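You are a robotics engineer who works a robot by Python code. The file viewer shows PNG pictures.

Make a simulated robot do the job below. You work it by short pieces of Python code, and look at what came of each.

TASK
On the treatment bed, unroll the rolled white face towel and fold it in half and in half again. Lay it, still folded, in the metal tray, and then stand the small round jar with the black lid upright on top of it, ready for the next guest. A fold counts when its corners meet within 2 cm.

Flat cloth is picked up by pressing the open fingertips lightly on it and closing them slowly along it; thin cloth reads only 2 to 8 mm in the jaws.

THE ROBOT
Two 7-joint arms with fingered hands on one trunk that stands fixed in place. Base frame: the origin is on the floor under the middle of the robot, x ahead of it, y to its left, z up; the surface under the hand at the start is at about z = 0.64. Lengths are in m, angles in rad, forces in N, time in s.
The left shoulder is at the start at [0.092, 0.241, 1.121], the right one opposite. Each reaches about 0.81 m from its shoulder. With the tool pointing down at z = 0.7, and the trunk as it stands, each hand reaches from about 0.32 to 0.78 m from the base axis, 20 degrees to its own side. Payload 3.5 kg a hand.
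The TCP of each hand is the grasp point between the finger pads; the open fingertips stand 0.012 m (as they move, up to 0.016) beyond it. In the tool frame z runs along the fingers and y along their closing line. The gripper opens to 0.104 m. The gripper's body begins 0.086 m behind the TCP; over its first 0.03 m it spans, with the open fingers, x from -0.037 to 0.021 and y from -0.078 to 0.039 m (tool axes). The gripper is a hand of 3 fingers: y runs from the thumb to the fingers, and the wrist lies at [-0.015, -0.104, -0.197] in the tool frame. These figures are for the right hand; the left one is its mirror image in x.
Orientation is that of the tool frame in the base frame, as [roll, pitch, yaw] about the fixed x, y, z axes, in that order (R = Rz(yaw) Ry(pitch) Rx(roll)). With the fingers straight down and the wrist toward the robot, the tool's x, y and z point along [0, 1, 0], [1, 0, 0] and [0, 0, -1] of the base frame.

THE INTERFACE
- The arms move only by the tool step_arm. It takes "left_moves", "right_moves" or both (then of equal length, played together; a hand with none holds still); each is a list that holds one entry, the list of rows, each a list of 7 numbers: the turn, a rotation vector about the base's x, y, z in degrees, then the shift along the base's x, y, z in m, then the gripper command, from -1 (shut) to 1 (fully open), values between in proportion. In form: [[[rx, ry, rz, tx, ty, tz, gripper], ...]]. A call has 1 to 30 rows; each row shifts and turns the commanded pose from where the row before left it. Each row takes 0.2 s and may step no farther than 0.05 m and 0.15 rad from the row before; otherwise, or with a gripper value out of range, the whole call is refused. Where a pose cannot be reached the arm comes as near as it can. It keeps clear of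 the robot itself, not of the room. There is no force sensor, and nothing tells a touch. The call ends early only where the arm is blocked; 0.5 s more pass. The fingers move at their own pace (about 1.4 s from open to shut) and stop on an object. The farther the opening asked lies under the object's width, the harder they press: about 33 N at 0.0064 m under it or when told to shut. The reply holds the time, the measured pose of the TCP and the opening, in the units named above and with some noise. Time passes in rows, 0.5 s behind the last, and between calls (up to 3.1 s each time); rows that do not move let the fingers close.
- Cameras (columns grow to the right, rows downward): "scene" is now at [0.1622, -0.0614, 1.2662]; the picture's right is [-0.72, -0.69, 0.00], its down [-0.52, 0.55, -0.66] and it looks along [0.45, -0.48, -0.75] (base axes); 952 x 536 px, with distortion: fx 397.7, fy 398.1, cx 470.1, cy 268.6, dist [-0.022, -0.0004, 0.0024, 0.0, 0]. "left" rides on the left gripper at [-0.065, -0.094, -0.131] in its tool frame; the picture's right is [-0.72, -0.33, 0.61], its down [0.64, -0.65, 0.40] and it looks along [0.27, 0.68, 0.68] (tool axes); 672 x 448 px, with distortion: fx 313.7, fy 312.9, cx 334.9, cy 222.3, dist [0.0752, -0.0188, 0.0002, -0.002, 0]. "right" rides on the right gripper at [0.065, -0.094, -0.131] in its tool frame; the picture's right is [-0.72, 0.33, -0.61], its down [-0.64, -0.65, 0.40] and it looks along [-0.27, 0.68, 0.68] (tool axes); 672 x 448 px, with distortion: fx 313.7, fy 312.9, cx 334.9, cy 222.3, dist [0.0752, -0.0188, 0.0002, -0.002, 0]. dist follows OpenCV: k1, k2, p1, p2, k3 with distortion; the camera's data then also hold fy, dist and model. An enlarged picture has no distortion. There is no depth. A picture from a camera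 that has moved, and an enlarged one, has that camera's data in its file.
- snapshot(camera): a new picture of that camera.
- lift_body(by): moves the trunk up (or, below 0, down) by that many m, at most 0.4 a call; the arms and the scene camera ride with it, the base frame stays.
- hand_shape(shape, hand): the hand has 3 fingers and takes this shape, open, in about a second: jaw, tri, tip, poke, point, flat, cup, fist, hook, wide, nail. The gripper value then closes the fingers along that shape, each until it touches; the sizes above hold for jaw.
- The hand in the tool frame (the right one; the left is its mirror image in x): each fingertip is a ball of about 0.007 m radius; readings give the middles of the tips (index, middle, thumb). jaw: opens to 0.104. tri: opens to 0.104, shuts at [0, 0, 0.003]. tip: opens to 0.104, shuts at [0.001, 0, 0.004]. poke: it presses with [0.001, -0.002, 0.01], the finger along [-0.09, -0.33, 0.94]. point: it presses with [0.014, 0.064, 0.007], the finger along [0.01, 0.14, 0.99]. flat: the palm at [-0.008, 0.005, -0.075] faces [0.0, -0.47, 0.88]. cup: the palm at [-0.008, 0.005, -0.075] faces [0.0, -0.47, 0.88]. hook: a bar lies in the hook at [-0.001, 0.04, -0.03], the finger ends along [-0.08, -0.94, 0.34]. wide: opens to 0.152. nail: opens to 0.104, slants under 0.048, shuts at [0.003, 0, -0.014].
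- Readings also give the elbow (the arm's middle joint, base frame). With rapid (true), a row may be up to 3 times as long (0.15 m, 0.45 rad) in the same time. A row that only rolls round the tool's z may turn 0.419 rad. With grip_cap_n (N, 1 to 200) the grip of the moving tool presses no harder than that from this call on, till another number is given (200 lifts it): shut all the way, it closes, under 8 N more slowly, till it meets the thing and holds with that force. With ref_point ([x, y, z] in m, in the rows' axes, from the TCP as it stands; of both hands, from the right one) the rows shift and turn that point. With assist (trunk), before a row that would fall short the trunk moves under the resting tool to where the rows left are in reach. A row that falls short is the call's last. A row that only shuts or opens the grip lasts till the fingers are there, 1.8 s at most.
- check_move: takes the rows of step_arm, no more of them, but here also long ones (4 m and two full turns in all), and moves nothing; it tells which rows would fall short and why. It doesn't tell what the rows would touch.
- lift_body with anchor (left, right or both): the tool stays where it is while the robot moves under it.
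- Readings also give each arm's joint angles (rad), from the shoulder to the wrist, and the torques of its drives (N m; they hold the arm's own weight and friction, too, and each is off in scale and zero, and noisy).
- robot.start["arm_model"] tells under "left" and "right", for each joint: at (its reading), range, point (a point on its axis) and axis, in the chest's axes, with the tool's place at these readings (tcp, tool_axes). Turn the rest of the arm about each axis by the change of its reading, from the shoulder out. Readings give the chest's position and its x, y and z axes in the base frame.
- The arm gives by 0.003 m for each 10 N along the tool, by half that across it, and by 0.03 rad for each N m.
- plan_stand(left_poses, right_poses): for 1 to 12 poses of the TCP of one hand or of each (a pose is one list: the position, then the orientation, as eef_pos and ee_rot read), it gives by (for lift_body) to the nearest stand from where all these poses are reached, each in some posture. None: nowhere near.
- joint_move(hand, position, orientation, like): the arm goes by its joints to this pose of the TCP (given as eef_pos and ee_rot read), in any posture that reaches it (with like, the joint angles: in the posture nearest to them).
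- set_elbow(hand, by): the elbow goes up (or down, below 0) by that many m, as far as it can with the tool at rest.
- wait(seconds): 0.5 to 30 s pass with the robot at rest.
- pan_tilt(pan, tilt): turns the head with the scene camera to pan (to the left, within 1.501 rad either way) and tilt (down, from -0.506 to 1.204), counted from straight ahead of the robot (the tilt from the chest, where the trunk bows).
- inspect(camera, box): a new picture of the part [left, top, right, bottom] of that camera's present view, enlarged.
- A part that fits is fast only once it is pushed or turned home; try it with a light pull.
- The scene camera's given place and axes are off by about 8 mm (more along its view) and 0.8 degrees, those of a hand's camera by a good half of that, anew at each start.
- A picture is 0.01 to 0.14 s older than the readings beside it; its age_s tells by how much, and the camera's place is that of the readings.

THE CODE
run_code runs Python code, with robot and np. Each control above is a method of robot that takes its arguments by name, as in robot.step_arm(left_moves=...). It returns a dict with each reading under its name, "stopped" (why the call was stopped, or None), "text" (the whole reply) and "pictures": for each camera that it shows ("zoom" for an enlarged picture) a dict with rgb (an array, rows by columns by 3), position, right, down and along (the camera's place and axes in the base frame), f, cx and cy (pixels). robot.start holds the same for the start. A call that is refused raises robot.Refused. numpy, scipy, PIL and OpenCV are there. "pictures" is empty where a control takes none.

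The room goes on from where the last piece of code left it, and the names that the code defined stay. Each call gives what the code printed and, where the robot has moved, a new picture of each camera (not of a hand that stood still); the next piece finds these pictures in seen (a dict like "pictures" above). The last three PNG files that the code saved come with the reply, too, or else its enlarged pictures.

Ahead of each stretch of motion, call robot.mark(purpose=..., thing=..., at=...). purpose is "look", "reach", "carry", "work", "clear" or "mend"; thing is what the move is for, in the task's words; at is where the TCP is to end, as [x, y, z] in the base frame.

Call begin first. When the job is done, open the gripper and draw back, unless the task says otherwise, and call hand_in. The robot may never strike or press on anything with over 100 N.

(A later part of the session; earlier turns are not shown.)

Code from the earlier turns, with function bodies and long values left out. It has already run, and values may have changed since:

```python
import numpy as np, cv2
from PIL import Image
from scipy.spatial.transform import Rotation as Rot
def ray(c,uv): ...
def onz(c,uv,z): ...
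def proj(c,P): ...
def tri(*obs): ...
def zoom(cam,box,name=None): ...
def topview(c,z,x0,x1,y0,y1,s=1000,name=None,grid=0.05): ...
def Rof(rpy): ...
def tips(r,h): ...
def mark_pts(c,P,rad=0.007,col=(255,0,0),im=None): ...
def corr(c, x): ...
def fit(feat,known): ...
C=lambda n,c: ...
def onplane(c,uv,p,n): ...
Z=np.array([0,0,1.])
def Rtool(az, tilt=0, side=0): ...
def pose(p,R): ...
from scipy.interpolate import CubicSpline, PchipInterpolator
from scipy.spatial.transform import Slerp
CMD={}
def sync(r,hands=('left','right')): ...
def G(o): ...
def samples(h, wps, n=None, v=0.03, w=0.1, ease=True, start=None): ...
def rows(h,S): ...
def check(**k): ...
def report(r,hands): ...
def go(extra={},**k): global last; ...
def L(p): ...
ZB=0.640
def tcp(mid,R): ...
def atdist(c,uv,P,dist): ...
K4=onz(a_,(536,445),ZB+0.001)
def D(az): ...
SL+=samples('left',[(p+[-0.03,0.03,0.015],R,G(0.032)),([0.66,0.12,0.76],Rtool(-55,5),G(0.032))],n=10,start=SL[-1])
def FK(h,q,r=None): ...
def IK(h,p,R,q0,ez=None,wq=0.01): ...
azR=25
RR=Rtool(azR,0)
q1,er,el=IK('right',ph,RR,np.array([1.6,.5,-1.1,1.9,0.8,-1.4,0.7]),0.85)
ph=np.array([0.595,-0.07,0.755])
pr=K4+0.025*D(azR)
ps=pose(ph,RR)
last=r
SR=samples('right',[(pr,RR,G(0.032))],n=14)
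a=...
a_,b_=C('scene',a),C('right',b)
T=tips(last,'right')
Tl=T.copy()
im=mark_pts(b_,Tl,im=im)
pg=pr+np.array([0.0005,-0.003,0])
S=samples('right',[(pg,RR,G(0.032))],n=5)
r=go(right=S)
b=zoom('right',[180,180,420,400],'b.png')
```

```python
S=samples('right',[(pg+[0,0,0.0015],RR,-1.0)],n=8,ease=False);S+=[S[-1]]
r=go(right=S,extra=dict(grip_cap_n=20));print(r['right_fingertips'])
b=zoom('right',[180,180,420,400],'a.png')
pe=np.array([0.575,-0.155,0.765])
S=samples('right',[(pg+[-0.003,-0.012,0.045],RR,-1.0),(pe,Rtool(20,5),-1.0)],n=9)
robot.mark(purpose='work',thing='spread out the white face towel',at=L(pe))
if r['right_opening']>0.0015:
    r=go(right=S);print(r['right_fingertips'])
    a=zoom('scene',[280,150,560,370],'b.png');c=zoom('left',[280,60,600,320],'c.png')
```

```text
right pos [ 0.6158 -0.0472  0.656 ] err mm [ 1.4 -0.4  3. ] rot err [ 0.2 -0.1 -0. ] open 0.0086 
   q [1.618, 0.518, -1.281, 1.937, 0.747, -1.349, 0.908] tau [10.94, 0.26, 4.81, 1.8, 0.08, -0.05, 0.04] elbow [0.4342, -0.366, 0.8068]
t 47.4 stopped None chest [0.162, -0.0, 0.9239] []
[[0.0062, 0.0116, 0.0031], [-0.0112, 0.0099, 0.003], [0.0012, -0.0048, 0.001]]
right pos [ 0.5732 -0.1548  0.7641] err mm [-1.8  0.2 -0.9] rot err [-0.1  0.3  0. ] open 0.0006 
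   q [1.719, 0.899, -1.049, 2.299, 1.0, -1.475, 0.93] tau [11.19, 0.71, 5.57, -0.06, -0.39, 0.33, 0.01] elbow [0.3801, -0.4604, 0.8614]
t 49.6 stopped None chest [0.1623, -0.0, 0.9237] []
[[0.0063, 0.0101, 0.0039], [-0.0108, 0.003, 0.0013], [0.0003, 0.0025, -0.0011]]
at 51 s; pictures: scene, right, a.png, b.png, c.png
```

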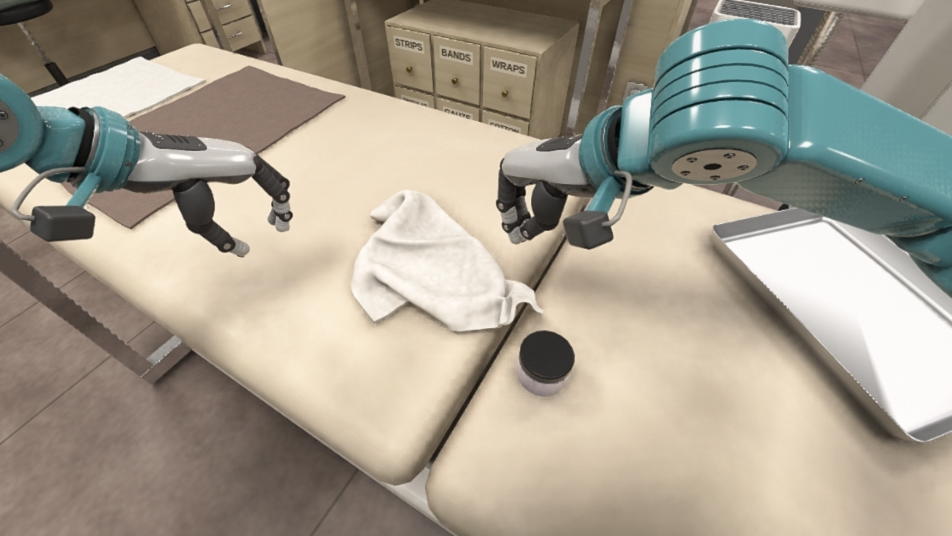

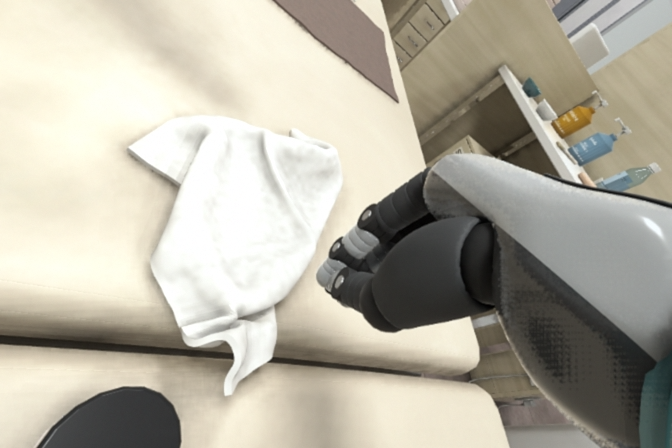

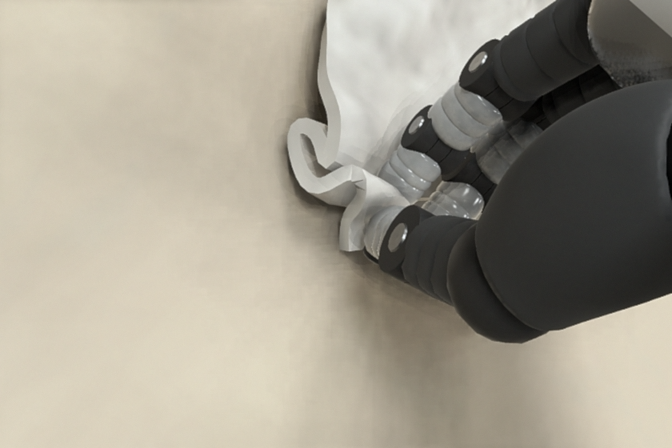

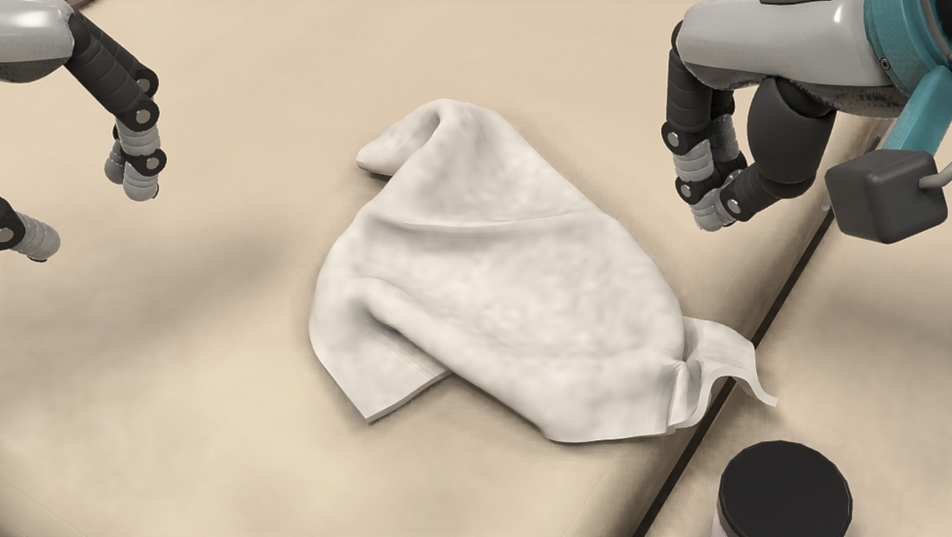

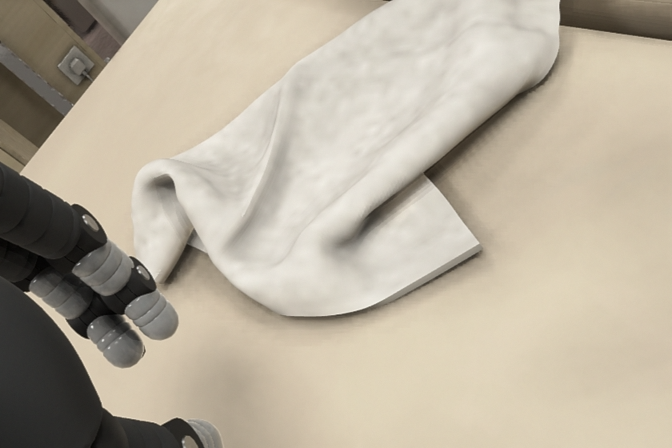

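```python
S4=dict(seen)
a=zoom('scene',[470,265,570,345],'a.png');b=zoom('right',[160,290,310,410],'b.png');c=zoom('right',[110,100,260,200],'c.png')
```

```text
at 51 s; pictures: a.png, b.png, c.png
```

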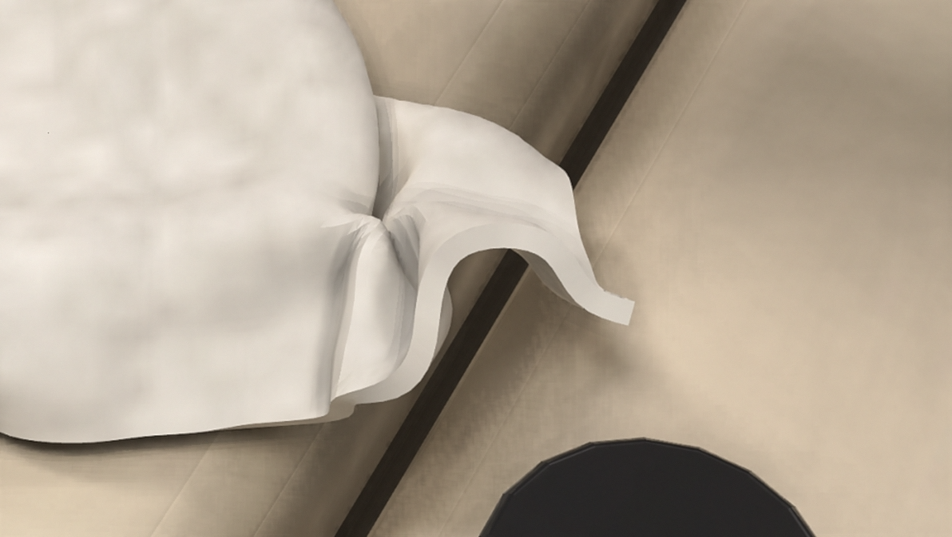

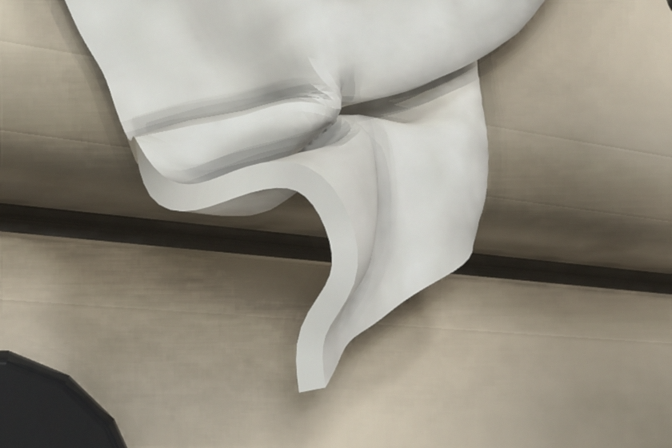

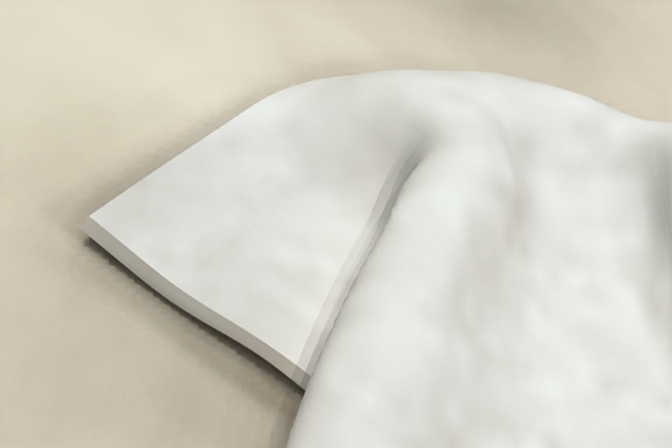

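```python
a_,b_,c_=C('scene',a),C('right',b),C('right',c)
for nm,(p,q) in dict(tip=((631,313),(312,389)),bend1=((585,295),(315,335)),crest=((500,235),(335,210)),knee=((445,258),(290,178)),low=((405,385),(170,198)),pleat=((335,405),(137,138)),e1crest=((567,173),(470,256)),e1in=((375,96),(478,60)),pucker=((381,219),(340,109))).items():
    print(nm,*tri((a_,p),(b_,q)))
s2=zoom('scene',[340,260,440,335],'a.png');l2=zoom('left',[420,150,600,270],'b.png')
topview(C('scene',S4['scene']),ZB+0.004,0.4,0.9,-0.3,0.25,s=1600,name='c.png');
```

```text
tip [ 0.5363 -0.1758  0.6735] [0.0009, 0.0009]
bend1 [ 0.5419 -0.1694  0.6734] [0.0011, 0.0011]
crest [ 0.5507 -0.1544  0.6855] [0.0001, 0.0001]
knee [ 0.5497 -0.1449  0.6824] [0.001, 0.001]
low [ 0.5408 -0.1362  0.6591] [0.0008, 0.0008]
pleat [ 0.5443 -0.1241  0.6527] [0.0003, 0.0003]
e1crest [ 0.5894 -0.187   0.6446] [0.0003, 0.0003]
e1in [ 0.6166 -0.1551  0.6478] [0.0007, 0.0007]
pucker [ 0.575  -0.1425  0.6625] [0.0006, 0.0006]
at 51 s; pictures: a.png, b.png, c.png
```

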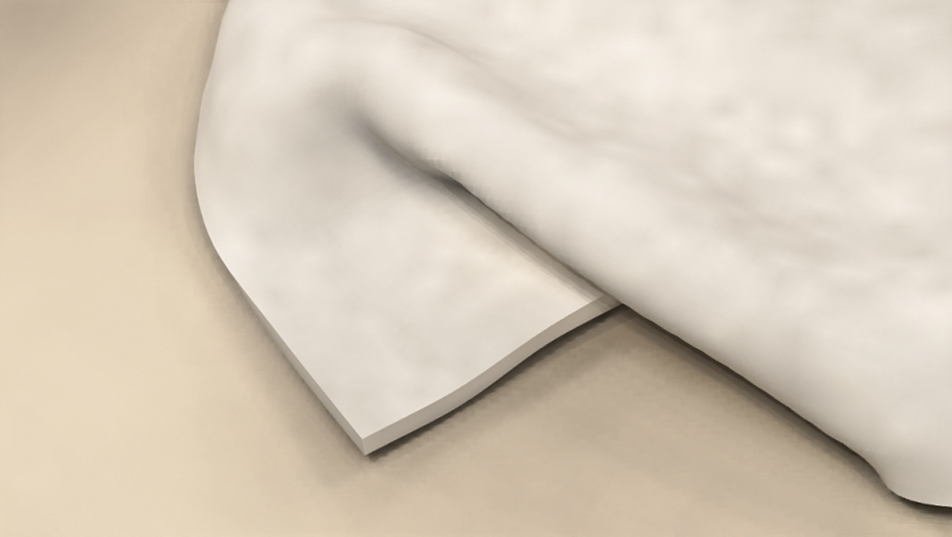

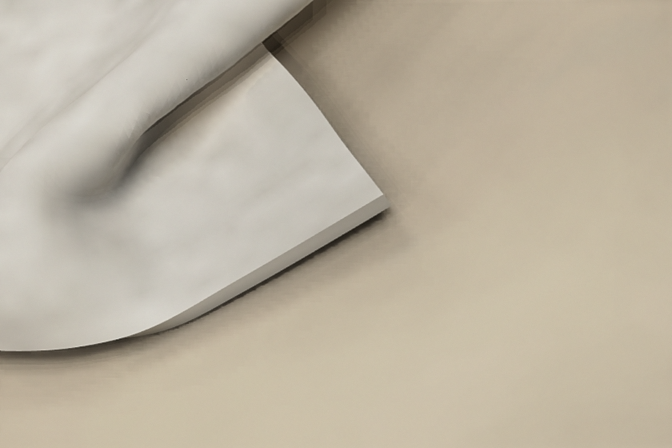

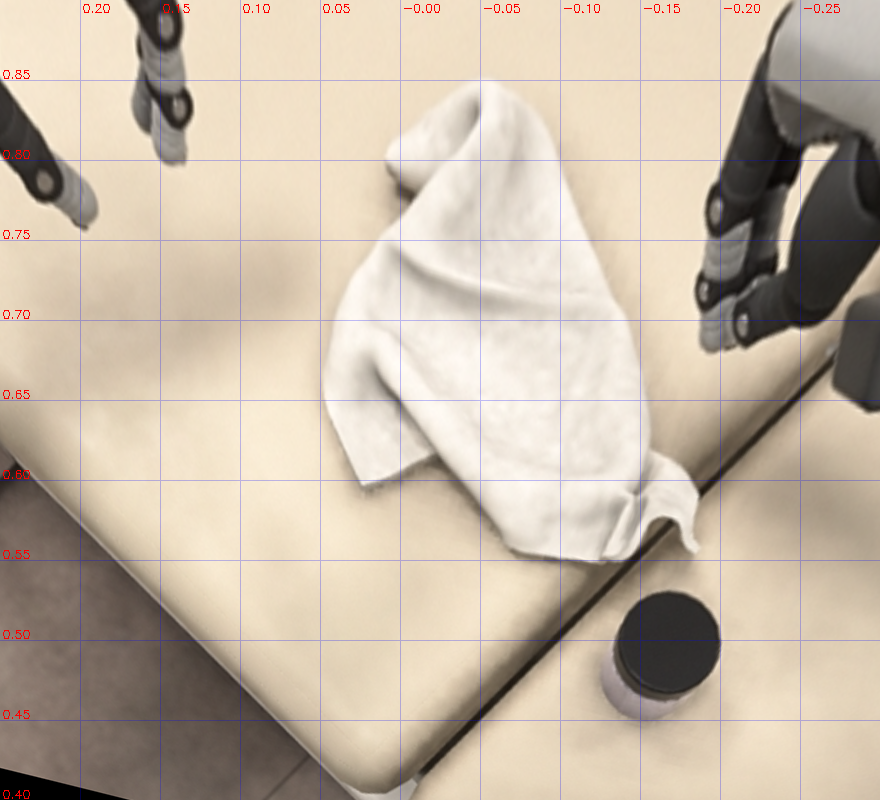

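```python
s2_,l2_=C('scene',s2),C('left',l2)
print('K2 top',tri((s2_,(363,437)),(l2_,(384,195)),(c_,(90,215))),'bottom',tri((s2_,(367,455)),(l2_,(389,208)),(c_,(85,233))))
print('fold cross',tri((s2_,(603,296)),(l2_,(268,50)),(c_,(303,368))))
K2=tri((s2_,(363,437)),(l2_,(384,195)),(c_,(90,215)))[0]
azL=-3;RL=Rtool(azL,3);RRh=Rtool(60,20)
mL=K2+0.027*D(azL);mL[2]=0.6505;pL=tcp(mL,RL)
mR=np.array([0.556,-0.160,0.6665]);pR=tcp(mR,RRh)
SL=samples('left',[(pL+[0,0.01,0.06],Rtool(-12,3),G(0.048)),(pL+[0,0,0.018],RL,G(0.048))],n=12)
SR=[(CMD['right'][0],CMD['right'][1],-0.8)]
SR=samples('right',[(pR+[0.002,-0.002,0.06],Rtool(52,17),G(0.076)),(pR+[0,0,0.035],RRh,G(0.076))],n=12)
r=check(left=SL,right=SR)
if 'every row' in r['text']:
    robot.mark(purpose='mend',thing='two corners of the white face towel',at=L(pR))
    r=go(left=SL,right=SR)
    for h,dz,nm in(('left',0.018,'a.png'),('right',0.035,'b.png')):
        z=zoom(h,[230,170,470,420] if h=='left' else [200,170,440,420]);T=tips(r,h);print(T)
        z=C(h,z);im=mark_pts(z,T,col=(0,200,0));Image.fromarray(mark_pts(z,T-[0,0,dz],im=im)).save(nm)
```

```text
K2 top (array([0.5921, 0.0227, 0.647 ]), [0.0013, 0.0021, 0.001]) bottom (array([0.5924, 0.0227, 0.6413]), [0.0012, 0.0019, 0.0011])
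fold cross (array([ 0.6105, -0.0208,  0.6493]), [0.0017, 0.0007, 0.0012])
every row is in reach
left fingertips at the last pose, as now bent (base frame): [[0.641, 0.015, 0.669], [0.643, 0.032, 0.669], [0.594, 0.024, 0.668]]
right fingertips at the last pose, as now bent (base frame): [[0.552, -0.153, 0.704], [0.566, -0.164, 0.704], [0.557, -0.158, 0.707]]
left pos [0.6176 0.0228 0.6723] err mm [-1.3  1.6  0.3] rot err [-0.4  0.2 -0.1] open 0.0461 
   q [1.473, 0.276, -1.121, 1.906, 0.426, -1.742, 1.154] tau [11.77, -0.09, 6.33, 2.58, -0.38, 0.38, -0.31] elbow [0.4379, 0.2976, 0.7672]
right pos [ 0.5554 -0.1593  0.7041] err mm [-0.   1.7 -0.7] rot err [ 0.2 -0.1 -0.2] open 0.0764 
   q [1.405, 1.213, -1.07, 2.182, 1.536, -0.623, -0.229] tau [8.4, 4.49, 6.33, 1.47, 0.09, 0.69, 0.12] elbow [0.2933, -0.5152, 0.8488]
t 53.9 stopped None chest [0.1613, -0.0005, 0.9239] []
[[0.6474 0.0148 0.6691]
 [0.6491 0.0321 0.6699]
 [0.5861 0.0247 0.6673]]
[[ 0.5714 -0.119   0.7159]
 [ 0.5872 -0.1277  0.7159]
 [ 0.5341 -0.1965  0.685 ]]
at 54 s; pictures: scene, right, left, a.png, b.png
```

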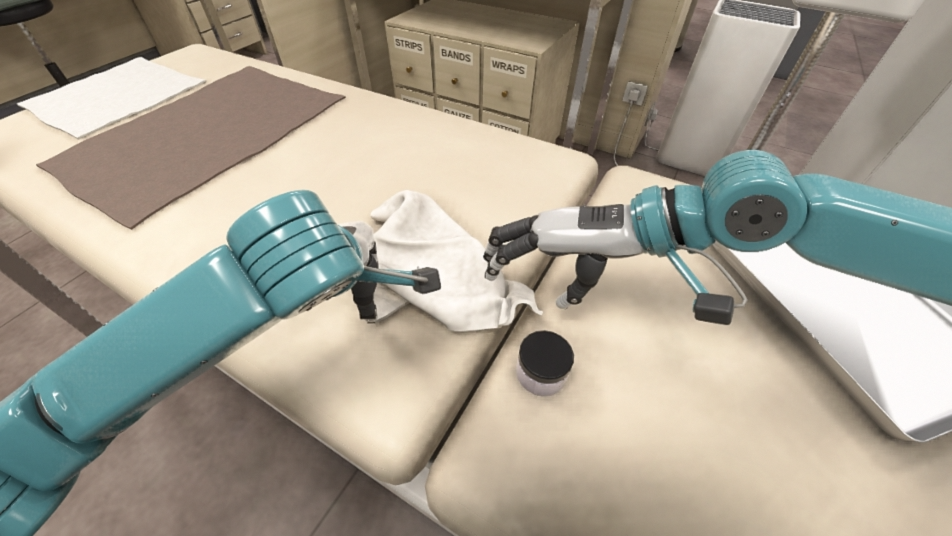

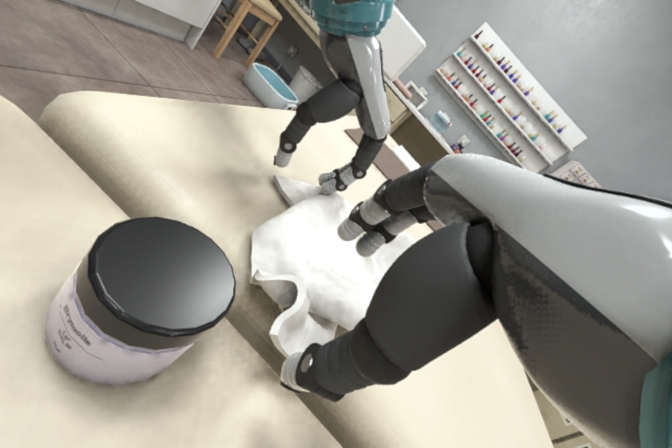

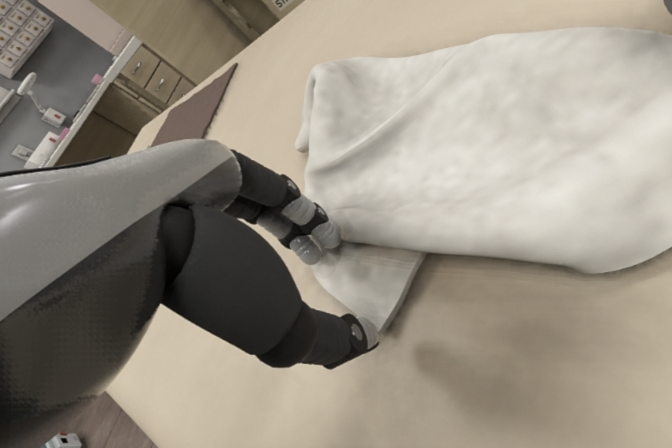

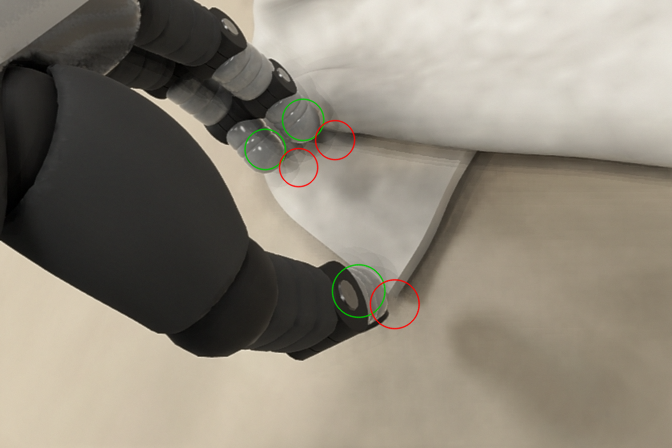

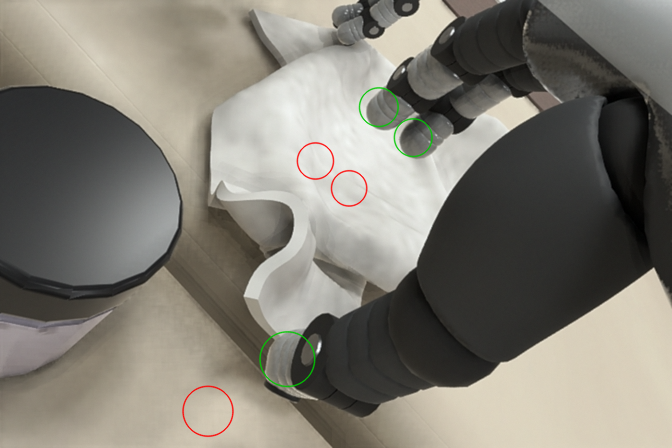

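```python
T=tips(last,'left')
z=C('right',zoom('right',[255,130,365,215]));im=mark_pts(z,T,col=(0,200,0));im=mark_pts(z,K2,rad=0.001,im=im);Image.fromarray(im).save('a.png');zr=z
z=C('left',zoom('left',[335,280,425,370]));im=mark_pts(z,T,col=(0,200,0));im=mark_pts(z,K2,rad=0.001,im=im);Image.fromarray(im).save('b.png');zl2=z
z=C('scene',zoom('scene',[330,280,430,340]));im=mark_pts(z,T,col=(0,200,0));im=mark_pts(z,K2,rad=0.001,im=im);Image.fromarray(im).save('c.png');zs2=z
```

```text
at 54 s; pictures: a.png, b.png, c.png
```

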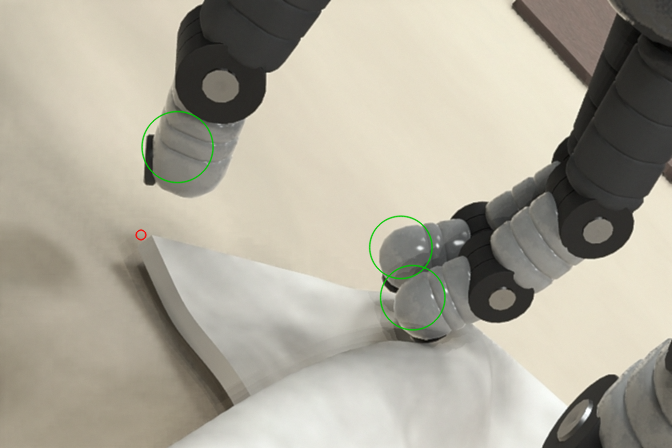

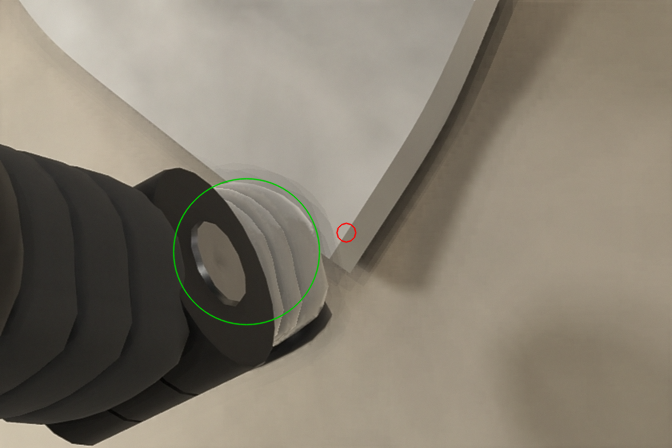

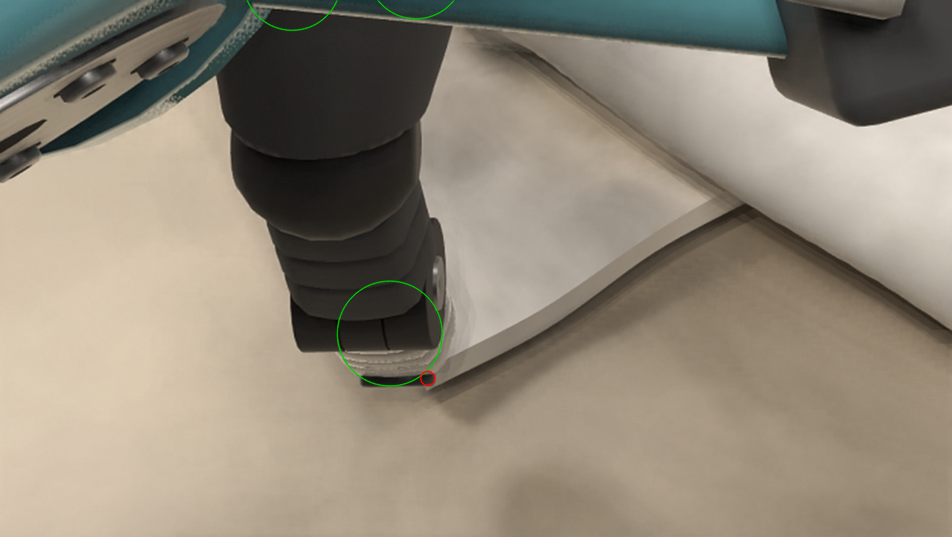

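```python
pL2=pL+[0.0,0.001,-0.001]
SL=samples('left',[(pL2,RL,G(0.048))],n=5);SR=samples('right',[(pR,RRh,G(0.076))],n=5)
SL+=samples('left',[(pL2+[-0.003,0,0.0005],RL,-1.0)],n=11,ease=False,start=SL[-1]);SR+=samples('right',[(pR+[0,0,0.002],RRh,-1.0)],n=11,ease=False,start=SR[-1])
SL+=[SL[-1]]*2;SR+=[SR[-1]]*2
robot.mark(purpose='reach',thing='two corners of the white face towel',at=L(pR))
r=go(left=SL,right=SR,extra=dict(grip_cap_n=12));print(r['left_fingertips'],r['right_fingertips'])
zoom('left',[260,190,440,350],'a.png');zoom('right',[220,190,400,350],'b.png');zoom('scene',[450,250,610,350],'c.png');
```

```text
left pos [0.6138 0.022  0.6526] err mm [-2.1 -0.2 -0.9] rot err [-0.4  0.2 -0.2] open 0.0109 
   q [1.452, 0.295, -1.159, 1.911, 0.403, -1.709, 1.18] tau [10.72, -0.87, 6.0, 2.25, -0.27, 0.31, -0.29] elbow [0.432, 0.3018, 0.7611]
right pos [ 0.5545 -0.1607  0.6732] err mm [-0.9  0.3  1.4] rot err [ 0.2 -0.1 -0.2] open 0.0144 
   q [1.337, 1.203, -1.098, 2.155, 1.499, -0.56, -0.274] tau [8.59, 4.56, 6.01, 1.38, 0.19, 0.73, 0.06] elbow [0.2884, -0.5135, 0.8373]
t 60.0 stopped None chest [0.1622, 0.0002, 0.9222] []
[[-0.006, 0.0104, 0.0031], [0.0106, 0.0098, 0.003], [-0.0007, -0.007, 0.0014]] [[0.0064, 0.0112, 0.0025], [-0.0111, 0.0129, 0.0022], [0.0017, -0.0056, 0.0004]]
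at 60 s; pictures: scene, right, left, a.png, b.png, c.png
```

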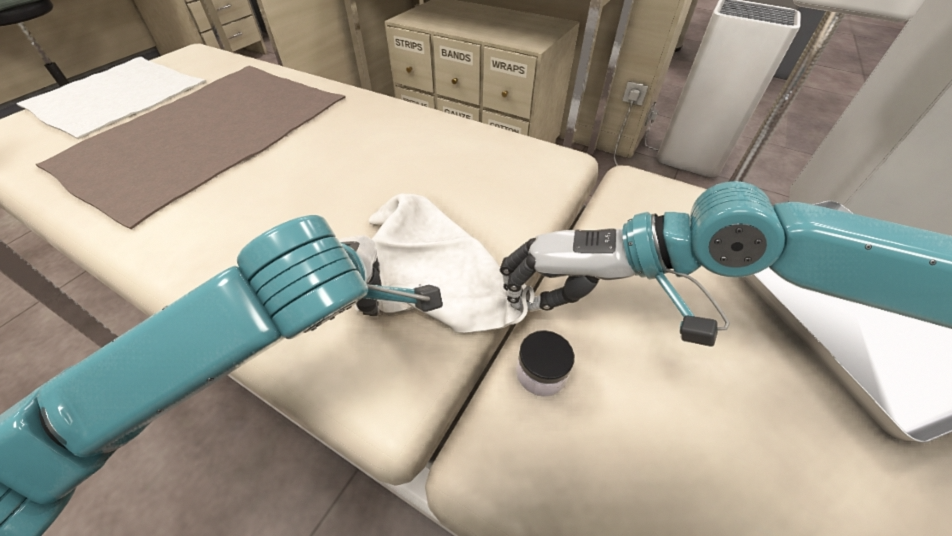

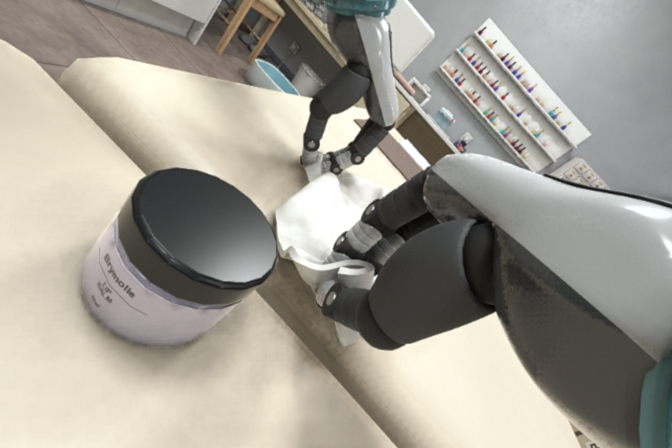

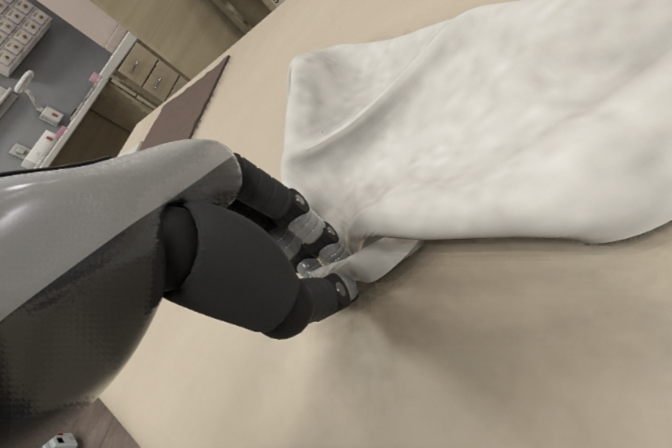

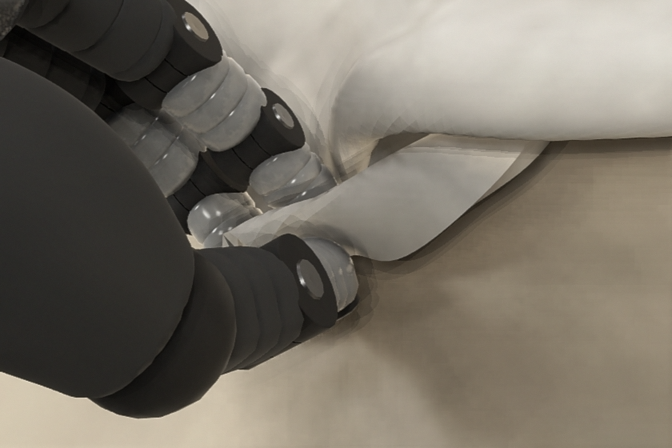

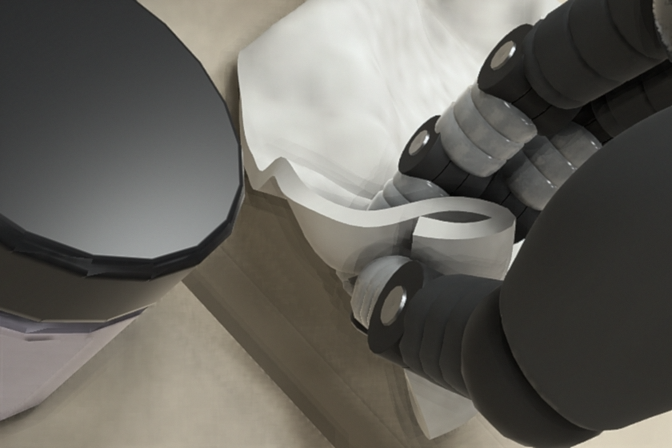

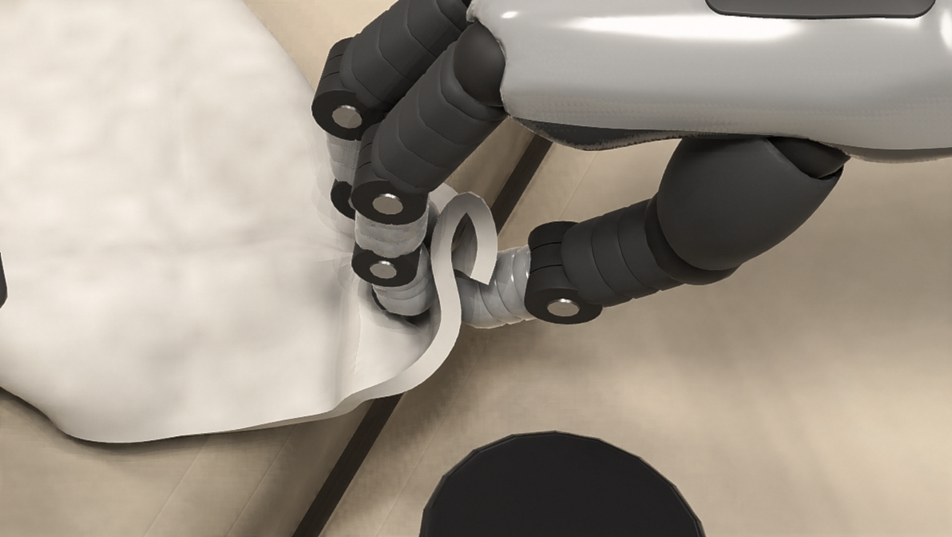

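```python
zoom('right',[280,130,380,200],'a.png')
pl,Rl,_=CMD['left'];pr_,Rr,_=CMD['right']
SL=samples('left',[(pl+[0.0,0.015,0.06],Rtool(-10,5),-1.0)],n=6);SR=samples('right',[(pr_+[0.01,0.005,0.05],Rtool(55,17),-1.0)],n=6)
robot.mark(purpose='work',thing='spread out the white face towel',at=L(SR[-1][0]))
r=go(left=SL,right=SR);print(r['left_fingertips'],r['right_fingertips'])
zoom('left',[260,190,440,350],'b.png');zoom('right',[220,190,400,350],'c.png');
```

```text
left pos [0.6149 0.039  0.7129] err mm [-1.   1.8 -0.6] rot err [-0.2  0.2 -0.1] open 0.0092 
   q [1.527, 0.358, -1.058, 2.014, 0.534, -1.73, 1.049] tau [12.02, 0.29, 6.44, 1.67, -0.45, 0.4, -0.28] elbow [0.4426, 0.3231, 0.7842]
right pos [ 0.5641 -0.1564  0.7222] err mm [-1.3 -0.4  0.4] rot err [-0.  -0.  -0.2] open 0.0096 
   q [1.468, 1.162, -1.035, 2.211, 1.37, -0.759, 0.033] tau [9.3, 3.36, 6.28, 0.93, 0.14, 0.68, 0.02] elbow [0.3075, -0.5078, 0.8497]
t 61.7 stopped None chest [0.1623, 0.0002, 0.9221] []
[[-0.006, 0.0104, 0.0031], [0.0109, 0.0095, 0.0026], [-0.0001, -0.007, 0.0009]] [[0.0064, 0.0098, 0.0028], [-0.0113, 0.0112, 0.0033], [0.0008, -0.0055, 0.0007]]
at 62 s; pictures: scene, right, left, a.png, b.png, c.png
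```

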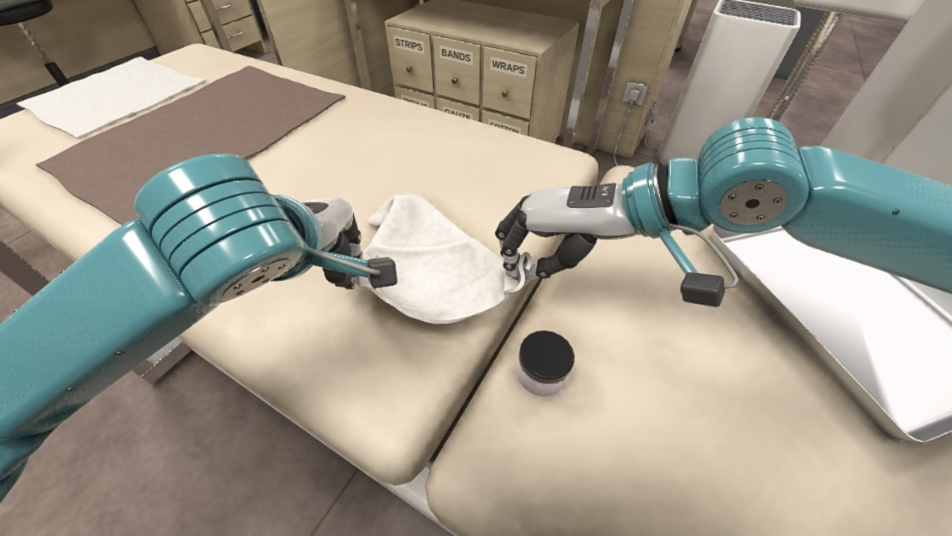

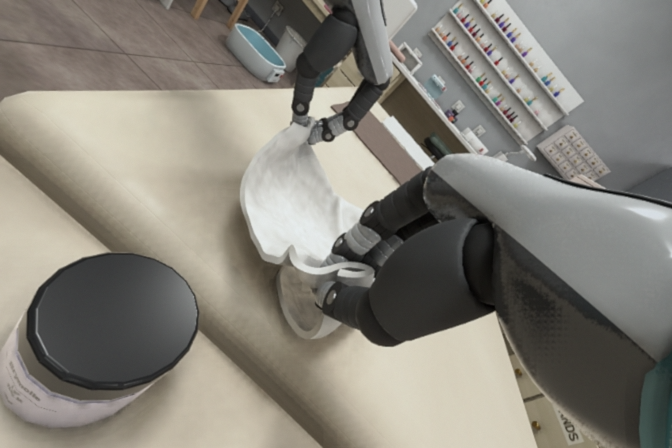

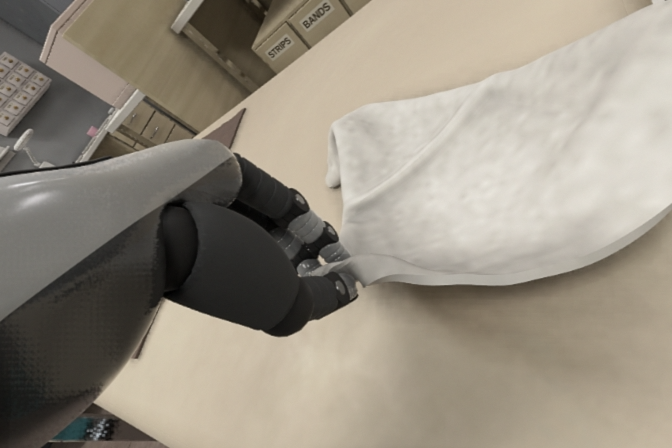

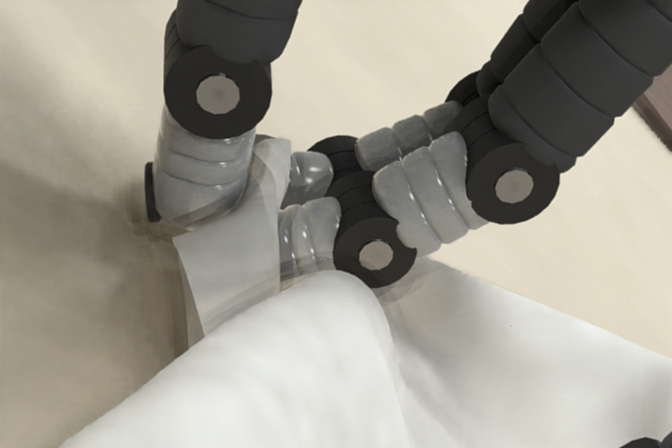

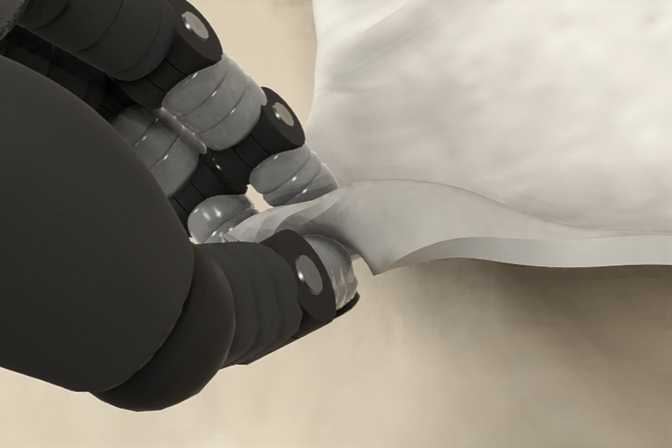

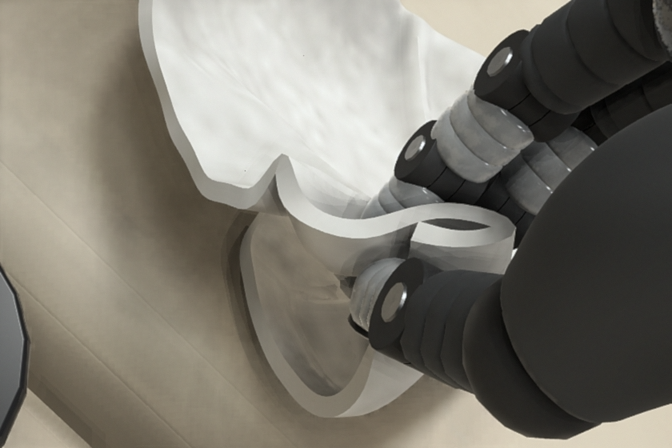

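```python
O=np.array([0.405,0.003,0]);Ub=D(46);Vb=D(-44)
def B(u,v,z): return O+u*Ub+v*Vb+z*Z
def uv(p): return np.array([(p-O)@Ub,(p-O)@Vb,p[2]-ZB])
ZB=0.6412
def pair(keys,n):
    # keys: (centre, heading of right->left, distance, dz, Rleft, Rright); interpolates centre/heading/distance so the spacing stays right
    pl,Rl,gl=CMD['left'];pr,Rr,gr=CMD['right'];d=pl-pr
    K=[((pl+pr)/2,np.degrees(np.arctan2(d[1],d[0])),np.hypot(*d[:2]),d[2],Rl,Rr)]+keys
    c=np.array([k[0] for k in K]);q=np.array([k[1:4] for k in K],float)
    t=np.r_[0,np.cumsum(np.linalg.norm(np.diff(c,axis=0),axis=1)+0.002*np.abs(np.diff(q[:,0]))+1e-3)]
    uu=np.linspace(0,1,2001);sp=np.minimum(1,np.minimum(uu,1-uu)/0.2+0.05);cc=np.r_[0,np.cumsum((sp[1:]+sp[:-1])/2)]
    tt=np.clip(np.interp(np.arange(1,n+1)/n,uu,cc/cc[-1])*t[-1],0,t[-1])
    Cc=PchipInterpolator(t,c)(tt);Q=PchipInterpolator(t,q)(tt)
    RL_=Slerp(t,Rot.from_matrix([k[4] for k in K]))(tt).as_matrix();RR_=Slerp(t,Rot.from_matrix([k[5] for k in K]))(tt).as_matrix()
    h=[(D(Q[i,0])*Q[i,1]+Z*Q[i,2])/2 for i in range(n)]
    return [(Cc[i]+h[i],RL_[i],gl) for i in range(n)],[(Cc[i]-h[i],RR_[i],gr) for i in range(n)]
SL,SR=pair([(np.array([0.66,-0.07,0.86]),62,0.213,0,Rtool(-22,15),Rtool(40,15)),(B(0.19,0.315,0.965),46,0.217,0,Rtool(-32,27),Rtool(26,15))],n=18)
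print(SL[-1][0],SR[-1][0])
r=check(left=SL,right=SR)
if 'every row' in r['text']:
    robot.mark(purpose='work',thing='spread out the white face towel',at=L(SR[-1][0]))
    r=go(left=SL,right=SR);print(r['left_fingertips'],r['right_fingertips'])
    a=zoom('scene',[280,0,620,280],'a.png')
```

```text
[ 0.8389 -0.0011  0.965 ] [ 0.6882 -0.1572  0.965 ]
every row is in reach
left fingertips at the last pose, as now bent (base frame): [[0.844, -0.011, 0.967], [0.852, 0.004, 0.966], [0.833, 0.002, 0.961]]
right fingertips at the last pose, as now bent (base frame): [[0.694, -0.147, 0.965], [0.703, -0.162, 0.965], [0.683, -0.159, 0.963]]
left pos [ 0.8386 -0.0006  0.9628] err mm [-0.3  0.5 -2.2] rot err [-0.3  0.1 -0.4] open 0.0092 
   q [2.094, 0.021, -0.75, 0.792, 0.923, -1.045, 0.04] tau [16.4, 0.2, 4.14, 2.92, 0.05, 0.88, -0.23] elbow [0.4828, 0.2298, 0.9492]
right pos [ 0.688  -0.1575  0.9645] err mm [-0.2 -0.3 -0.5] rot err [-0.2 -0.4 -0.1] open 0.0081 
   q [2.159, 0.693, -0.991, 1.662, 1.279, -1.415, 0.475] tau [13.08, -0.34, 5.77, -0.01, -0.38, 0.75, 0.08] elbow [0.4214, -0.413, 0.9576]
t 65.8 stopped None chest [0.1623, 0.0003, 0.9226] []
[[-0.006, 0.0104, 0.0031], [0.0109, 0.0095, 0.0026], [-0.0011, -0.0061, 0.0009]] [[0.0059, 0.01, 0.003], [-0.0113, 0.0112, 0.0033], [-0.0014, -0.0057, 0.0006]]
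at 67 s; pictures: scene, right, left, a.png
```

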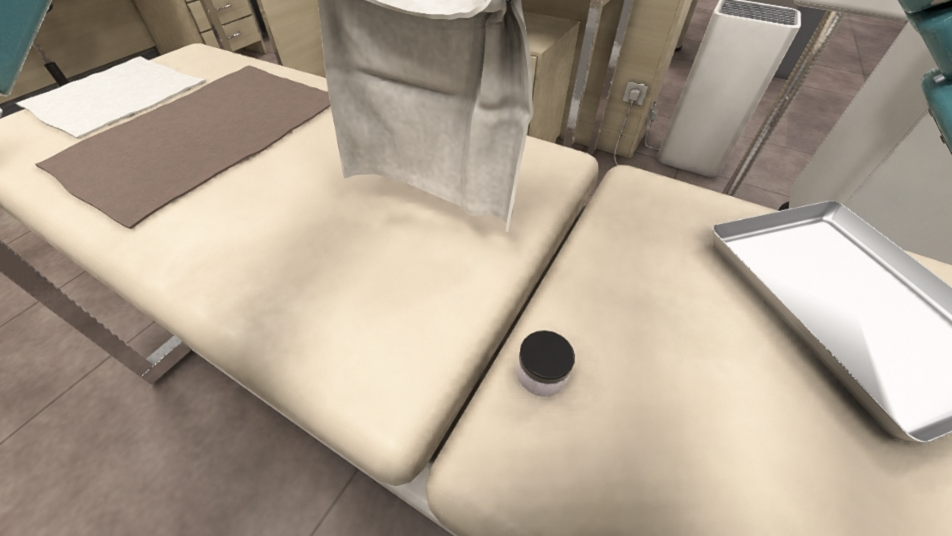

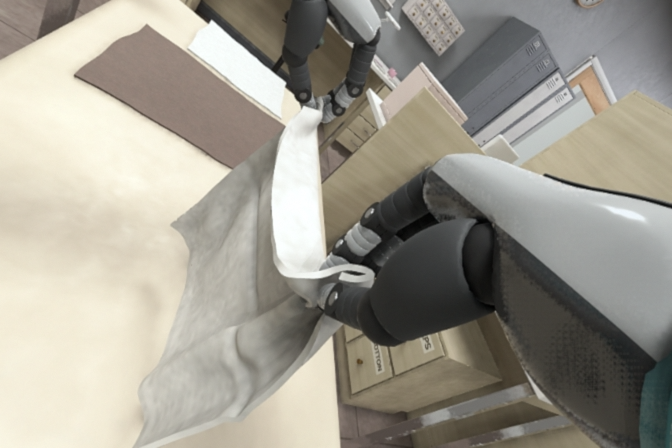

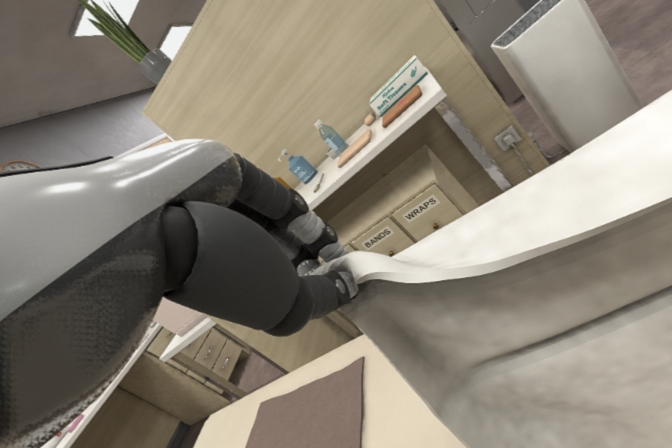

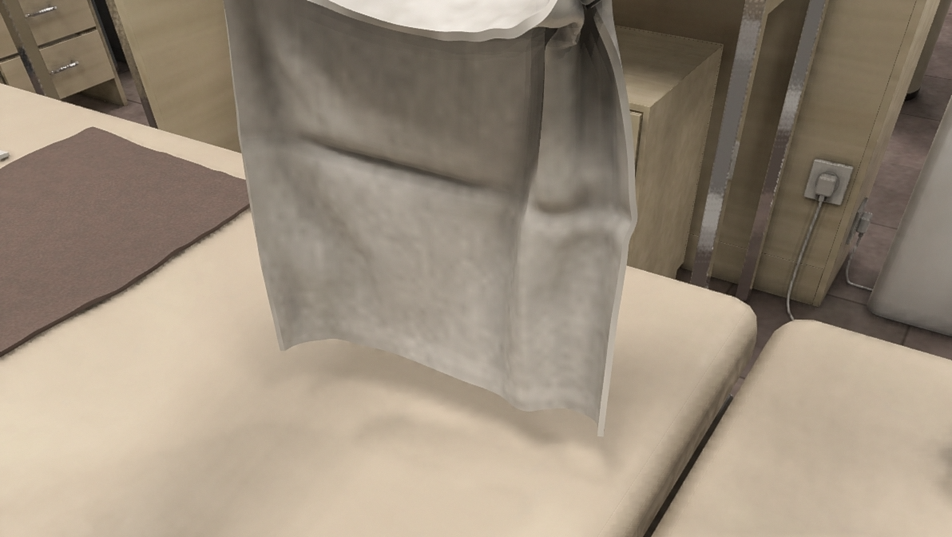

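```python
b=zoom('right',[110,200,360,448],'b.png');a=zoom('scene',[310,110,550,245],'a.png')
rs=robot.snapshot(camera='right')['pictures']['right'];ss=robot.snapshot(camera='scene')['pictures']['scene']
for nm,(p,q) in dict(K1=((344,178),(171,224)),K3=((508,231),(132,450)),rightmid=((529,118),(238,418)),lip=((445,18),(274,205))).items():
    P,er=tri((C('scene',ss),p),(C('right',rs),q));print(nm,P,uv(P),er)
print(uv(np.array(last['left_eef_pos'])),uv(np.array(last['right_eef_pos'])))
```

```text
K1 [0.8224 0.0346 0.7033] [0.3127 0.2783 0.0621] [0.0002, 0.0002]
K3 [ 0.6841 -0.1777  0.6698] [0.0639 0.3263 0.0286] [0.0027, 0.0027]
rightmid [ 0.6842 -0.1936  0.8384] [0.0526 0.3374 0.1972] [0.0008, 0.0008]
lip [ 0.6988 -0.0988  0.9485] [0.1308 0.2821 0.3073] [0.0087, 0.0087]
[0.2986 0.3144 0.3216] [0.0811 0.3151 0.3233]
at 69 s; pictures: b.png, a.png
```

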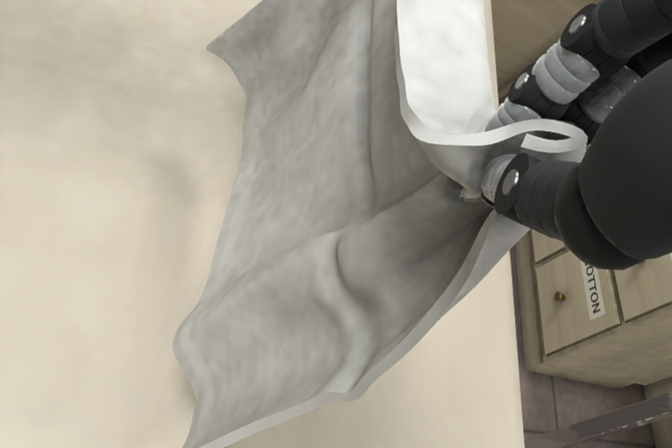

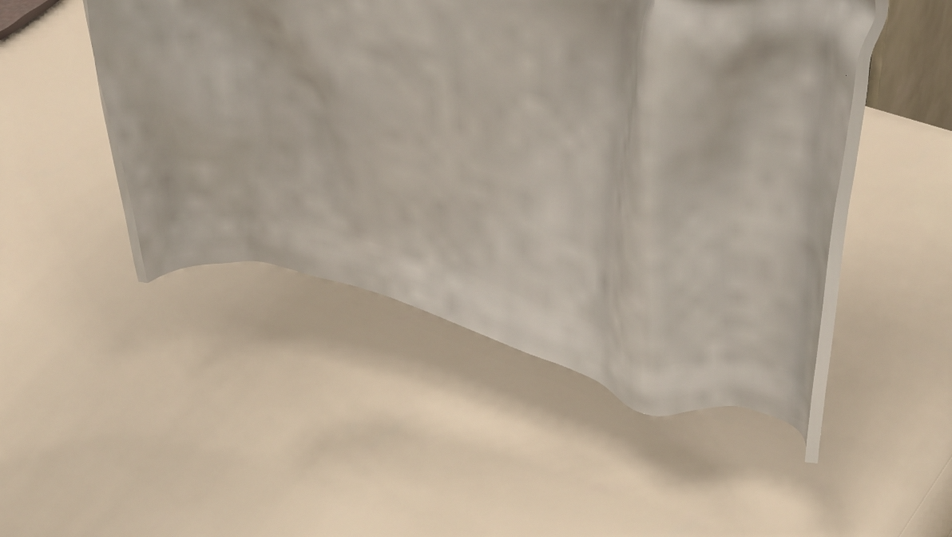

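```python
keys=[(B(0.19,0.305,ZB+0.275),46,0.217,-0.01,Rtool(-32,26),Rtool(27,15)),
      (B(0.19,0.24,ZB+0.205),46,0.217,-0.01,Rtool(-33,22),Rtool(29,15)),
      (B(0.19,0.135,ZB+0.11),46,0.217,-0.008,Rtool(-35,15),Rtool(32,13)),
      (B(0.19,0.075,ZB+0.052),46,0.217,-0.005,Rtool(-36,11),Rtool(34,11)),
      (B(0.19,0.05,ZB+0.021),46,0.217,-0.003,Rtool(-36,8),Rtool(35,10))]
SL,SR=pair(keys,n=24)
print(SL[-1][0],SR[-1][0])
r=check(left=SL,right=SR)
if 'every row' in r['text']:
    robot.mark(purpose='work',thing='spread out the white face towel',at=L(SR[-1][0]))
    r=go(left=SL,right=SR);print(r['left_fingertips'],r['right_fingertips'])
```

```text
[0.6483 0.183  0.6607] [0.4976 0.0269 0.6637]
every row is in reach
left fingertips at the last pose, as now bent (base frame): [[0.653, 0.173, 0.659], [0.661, 0.187, 0.659], [0.641, 0.186, 0.658]]
right fingertips at the last pose, as now bent (base frame): [[0.501, 0.037, 0.663], [0.513, 0.024, 0.663], [0.494, 0.023, 0.662]]
left pos [0.6475 0.1836 0.6595] err mm [-0.8  0.6 -1.2] rot err [-0.2  0.3 -0. ] open 0.0085 
   q [1.246, 0.841, -0.78, 1.923, 0.998, -1.084, 0.202] tau [9.97, 4.37, 6.8, 2.38, 0.07, 0.6, -0.24] elbow [0.3486, 0.4531, 0.7746]
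right pos [0.4967 0.0265 0.6643] err mm [-0.9 -0.4  0.6] rot err [ 0.3 -0.1 -0.1] open 0.0079 
   q [1.597, 0.419, -1.471, 2.318, 0.443, -1.468, 1.192] tau [9.55, -1.33, 4.94, 1.63, -0.45, 0.35, -0.01] elbow [0.442, -0.3395, 0.7957]
t 74.4 stopped None chest [0.1621, 0.0002, 0.9222] []
[[-0.006, 0.0104, 0.0031], [0.0109, 0.0095, 0.0026], [-0.0011, -0.0061, 0.0009]] [[0.0057, 0.0091, 0.0025], [-0.0113, 0.0112, 0.0033], [0.0002, -0.0056, 0.0006]]
at 75 s; pictures: scene, right, left
```

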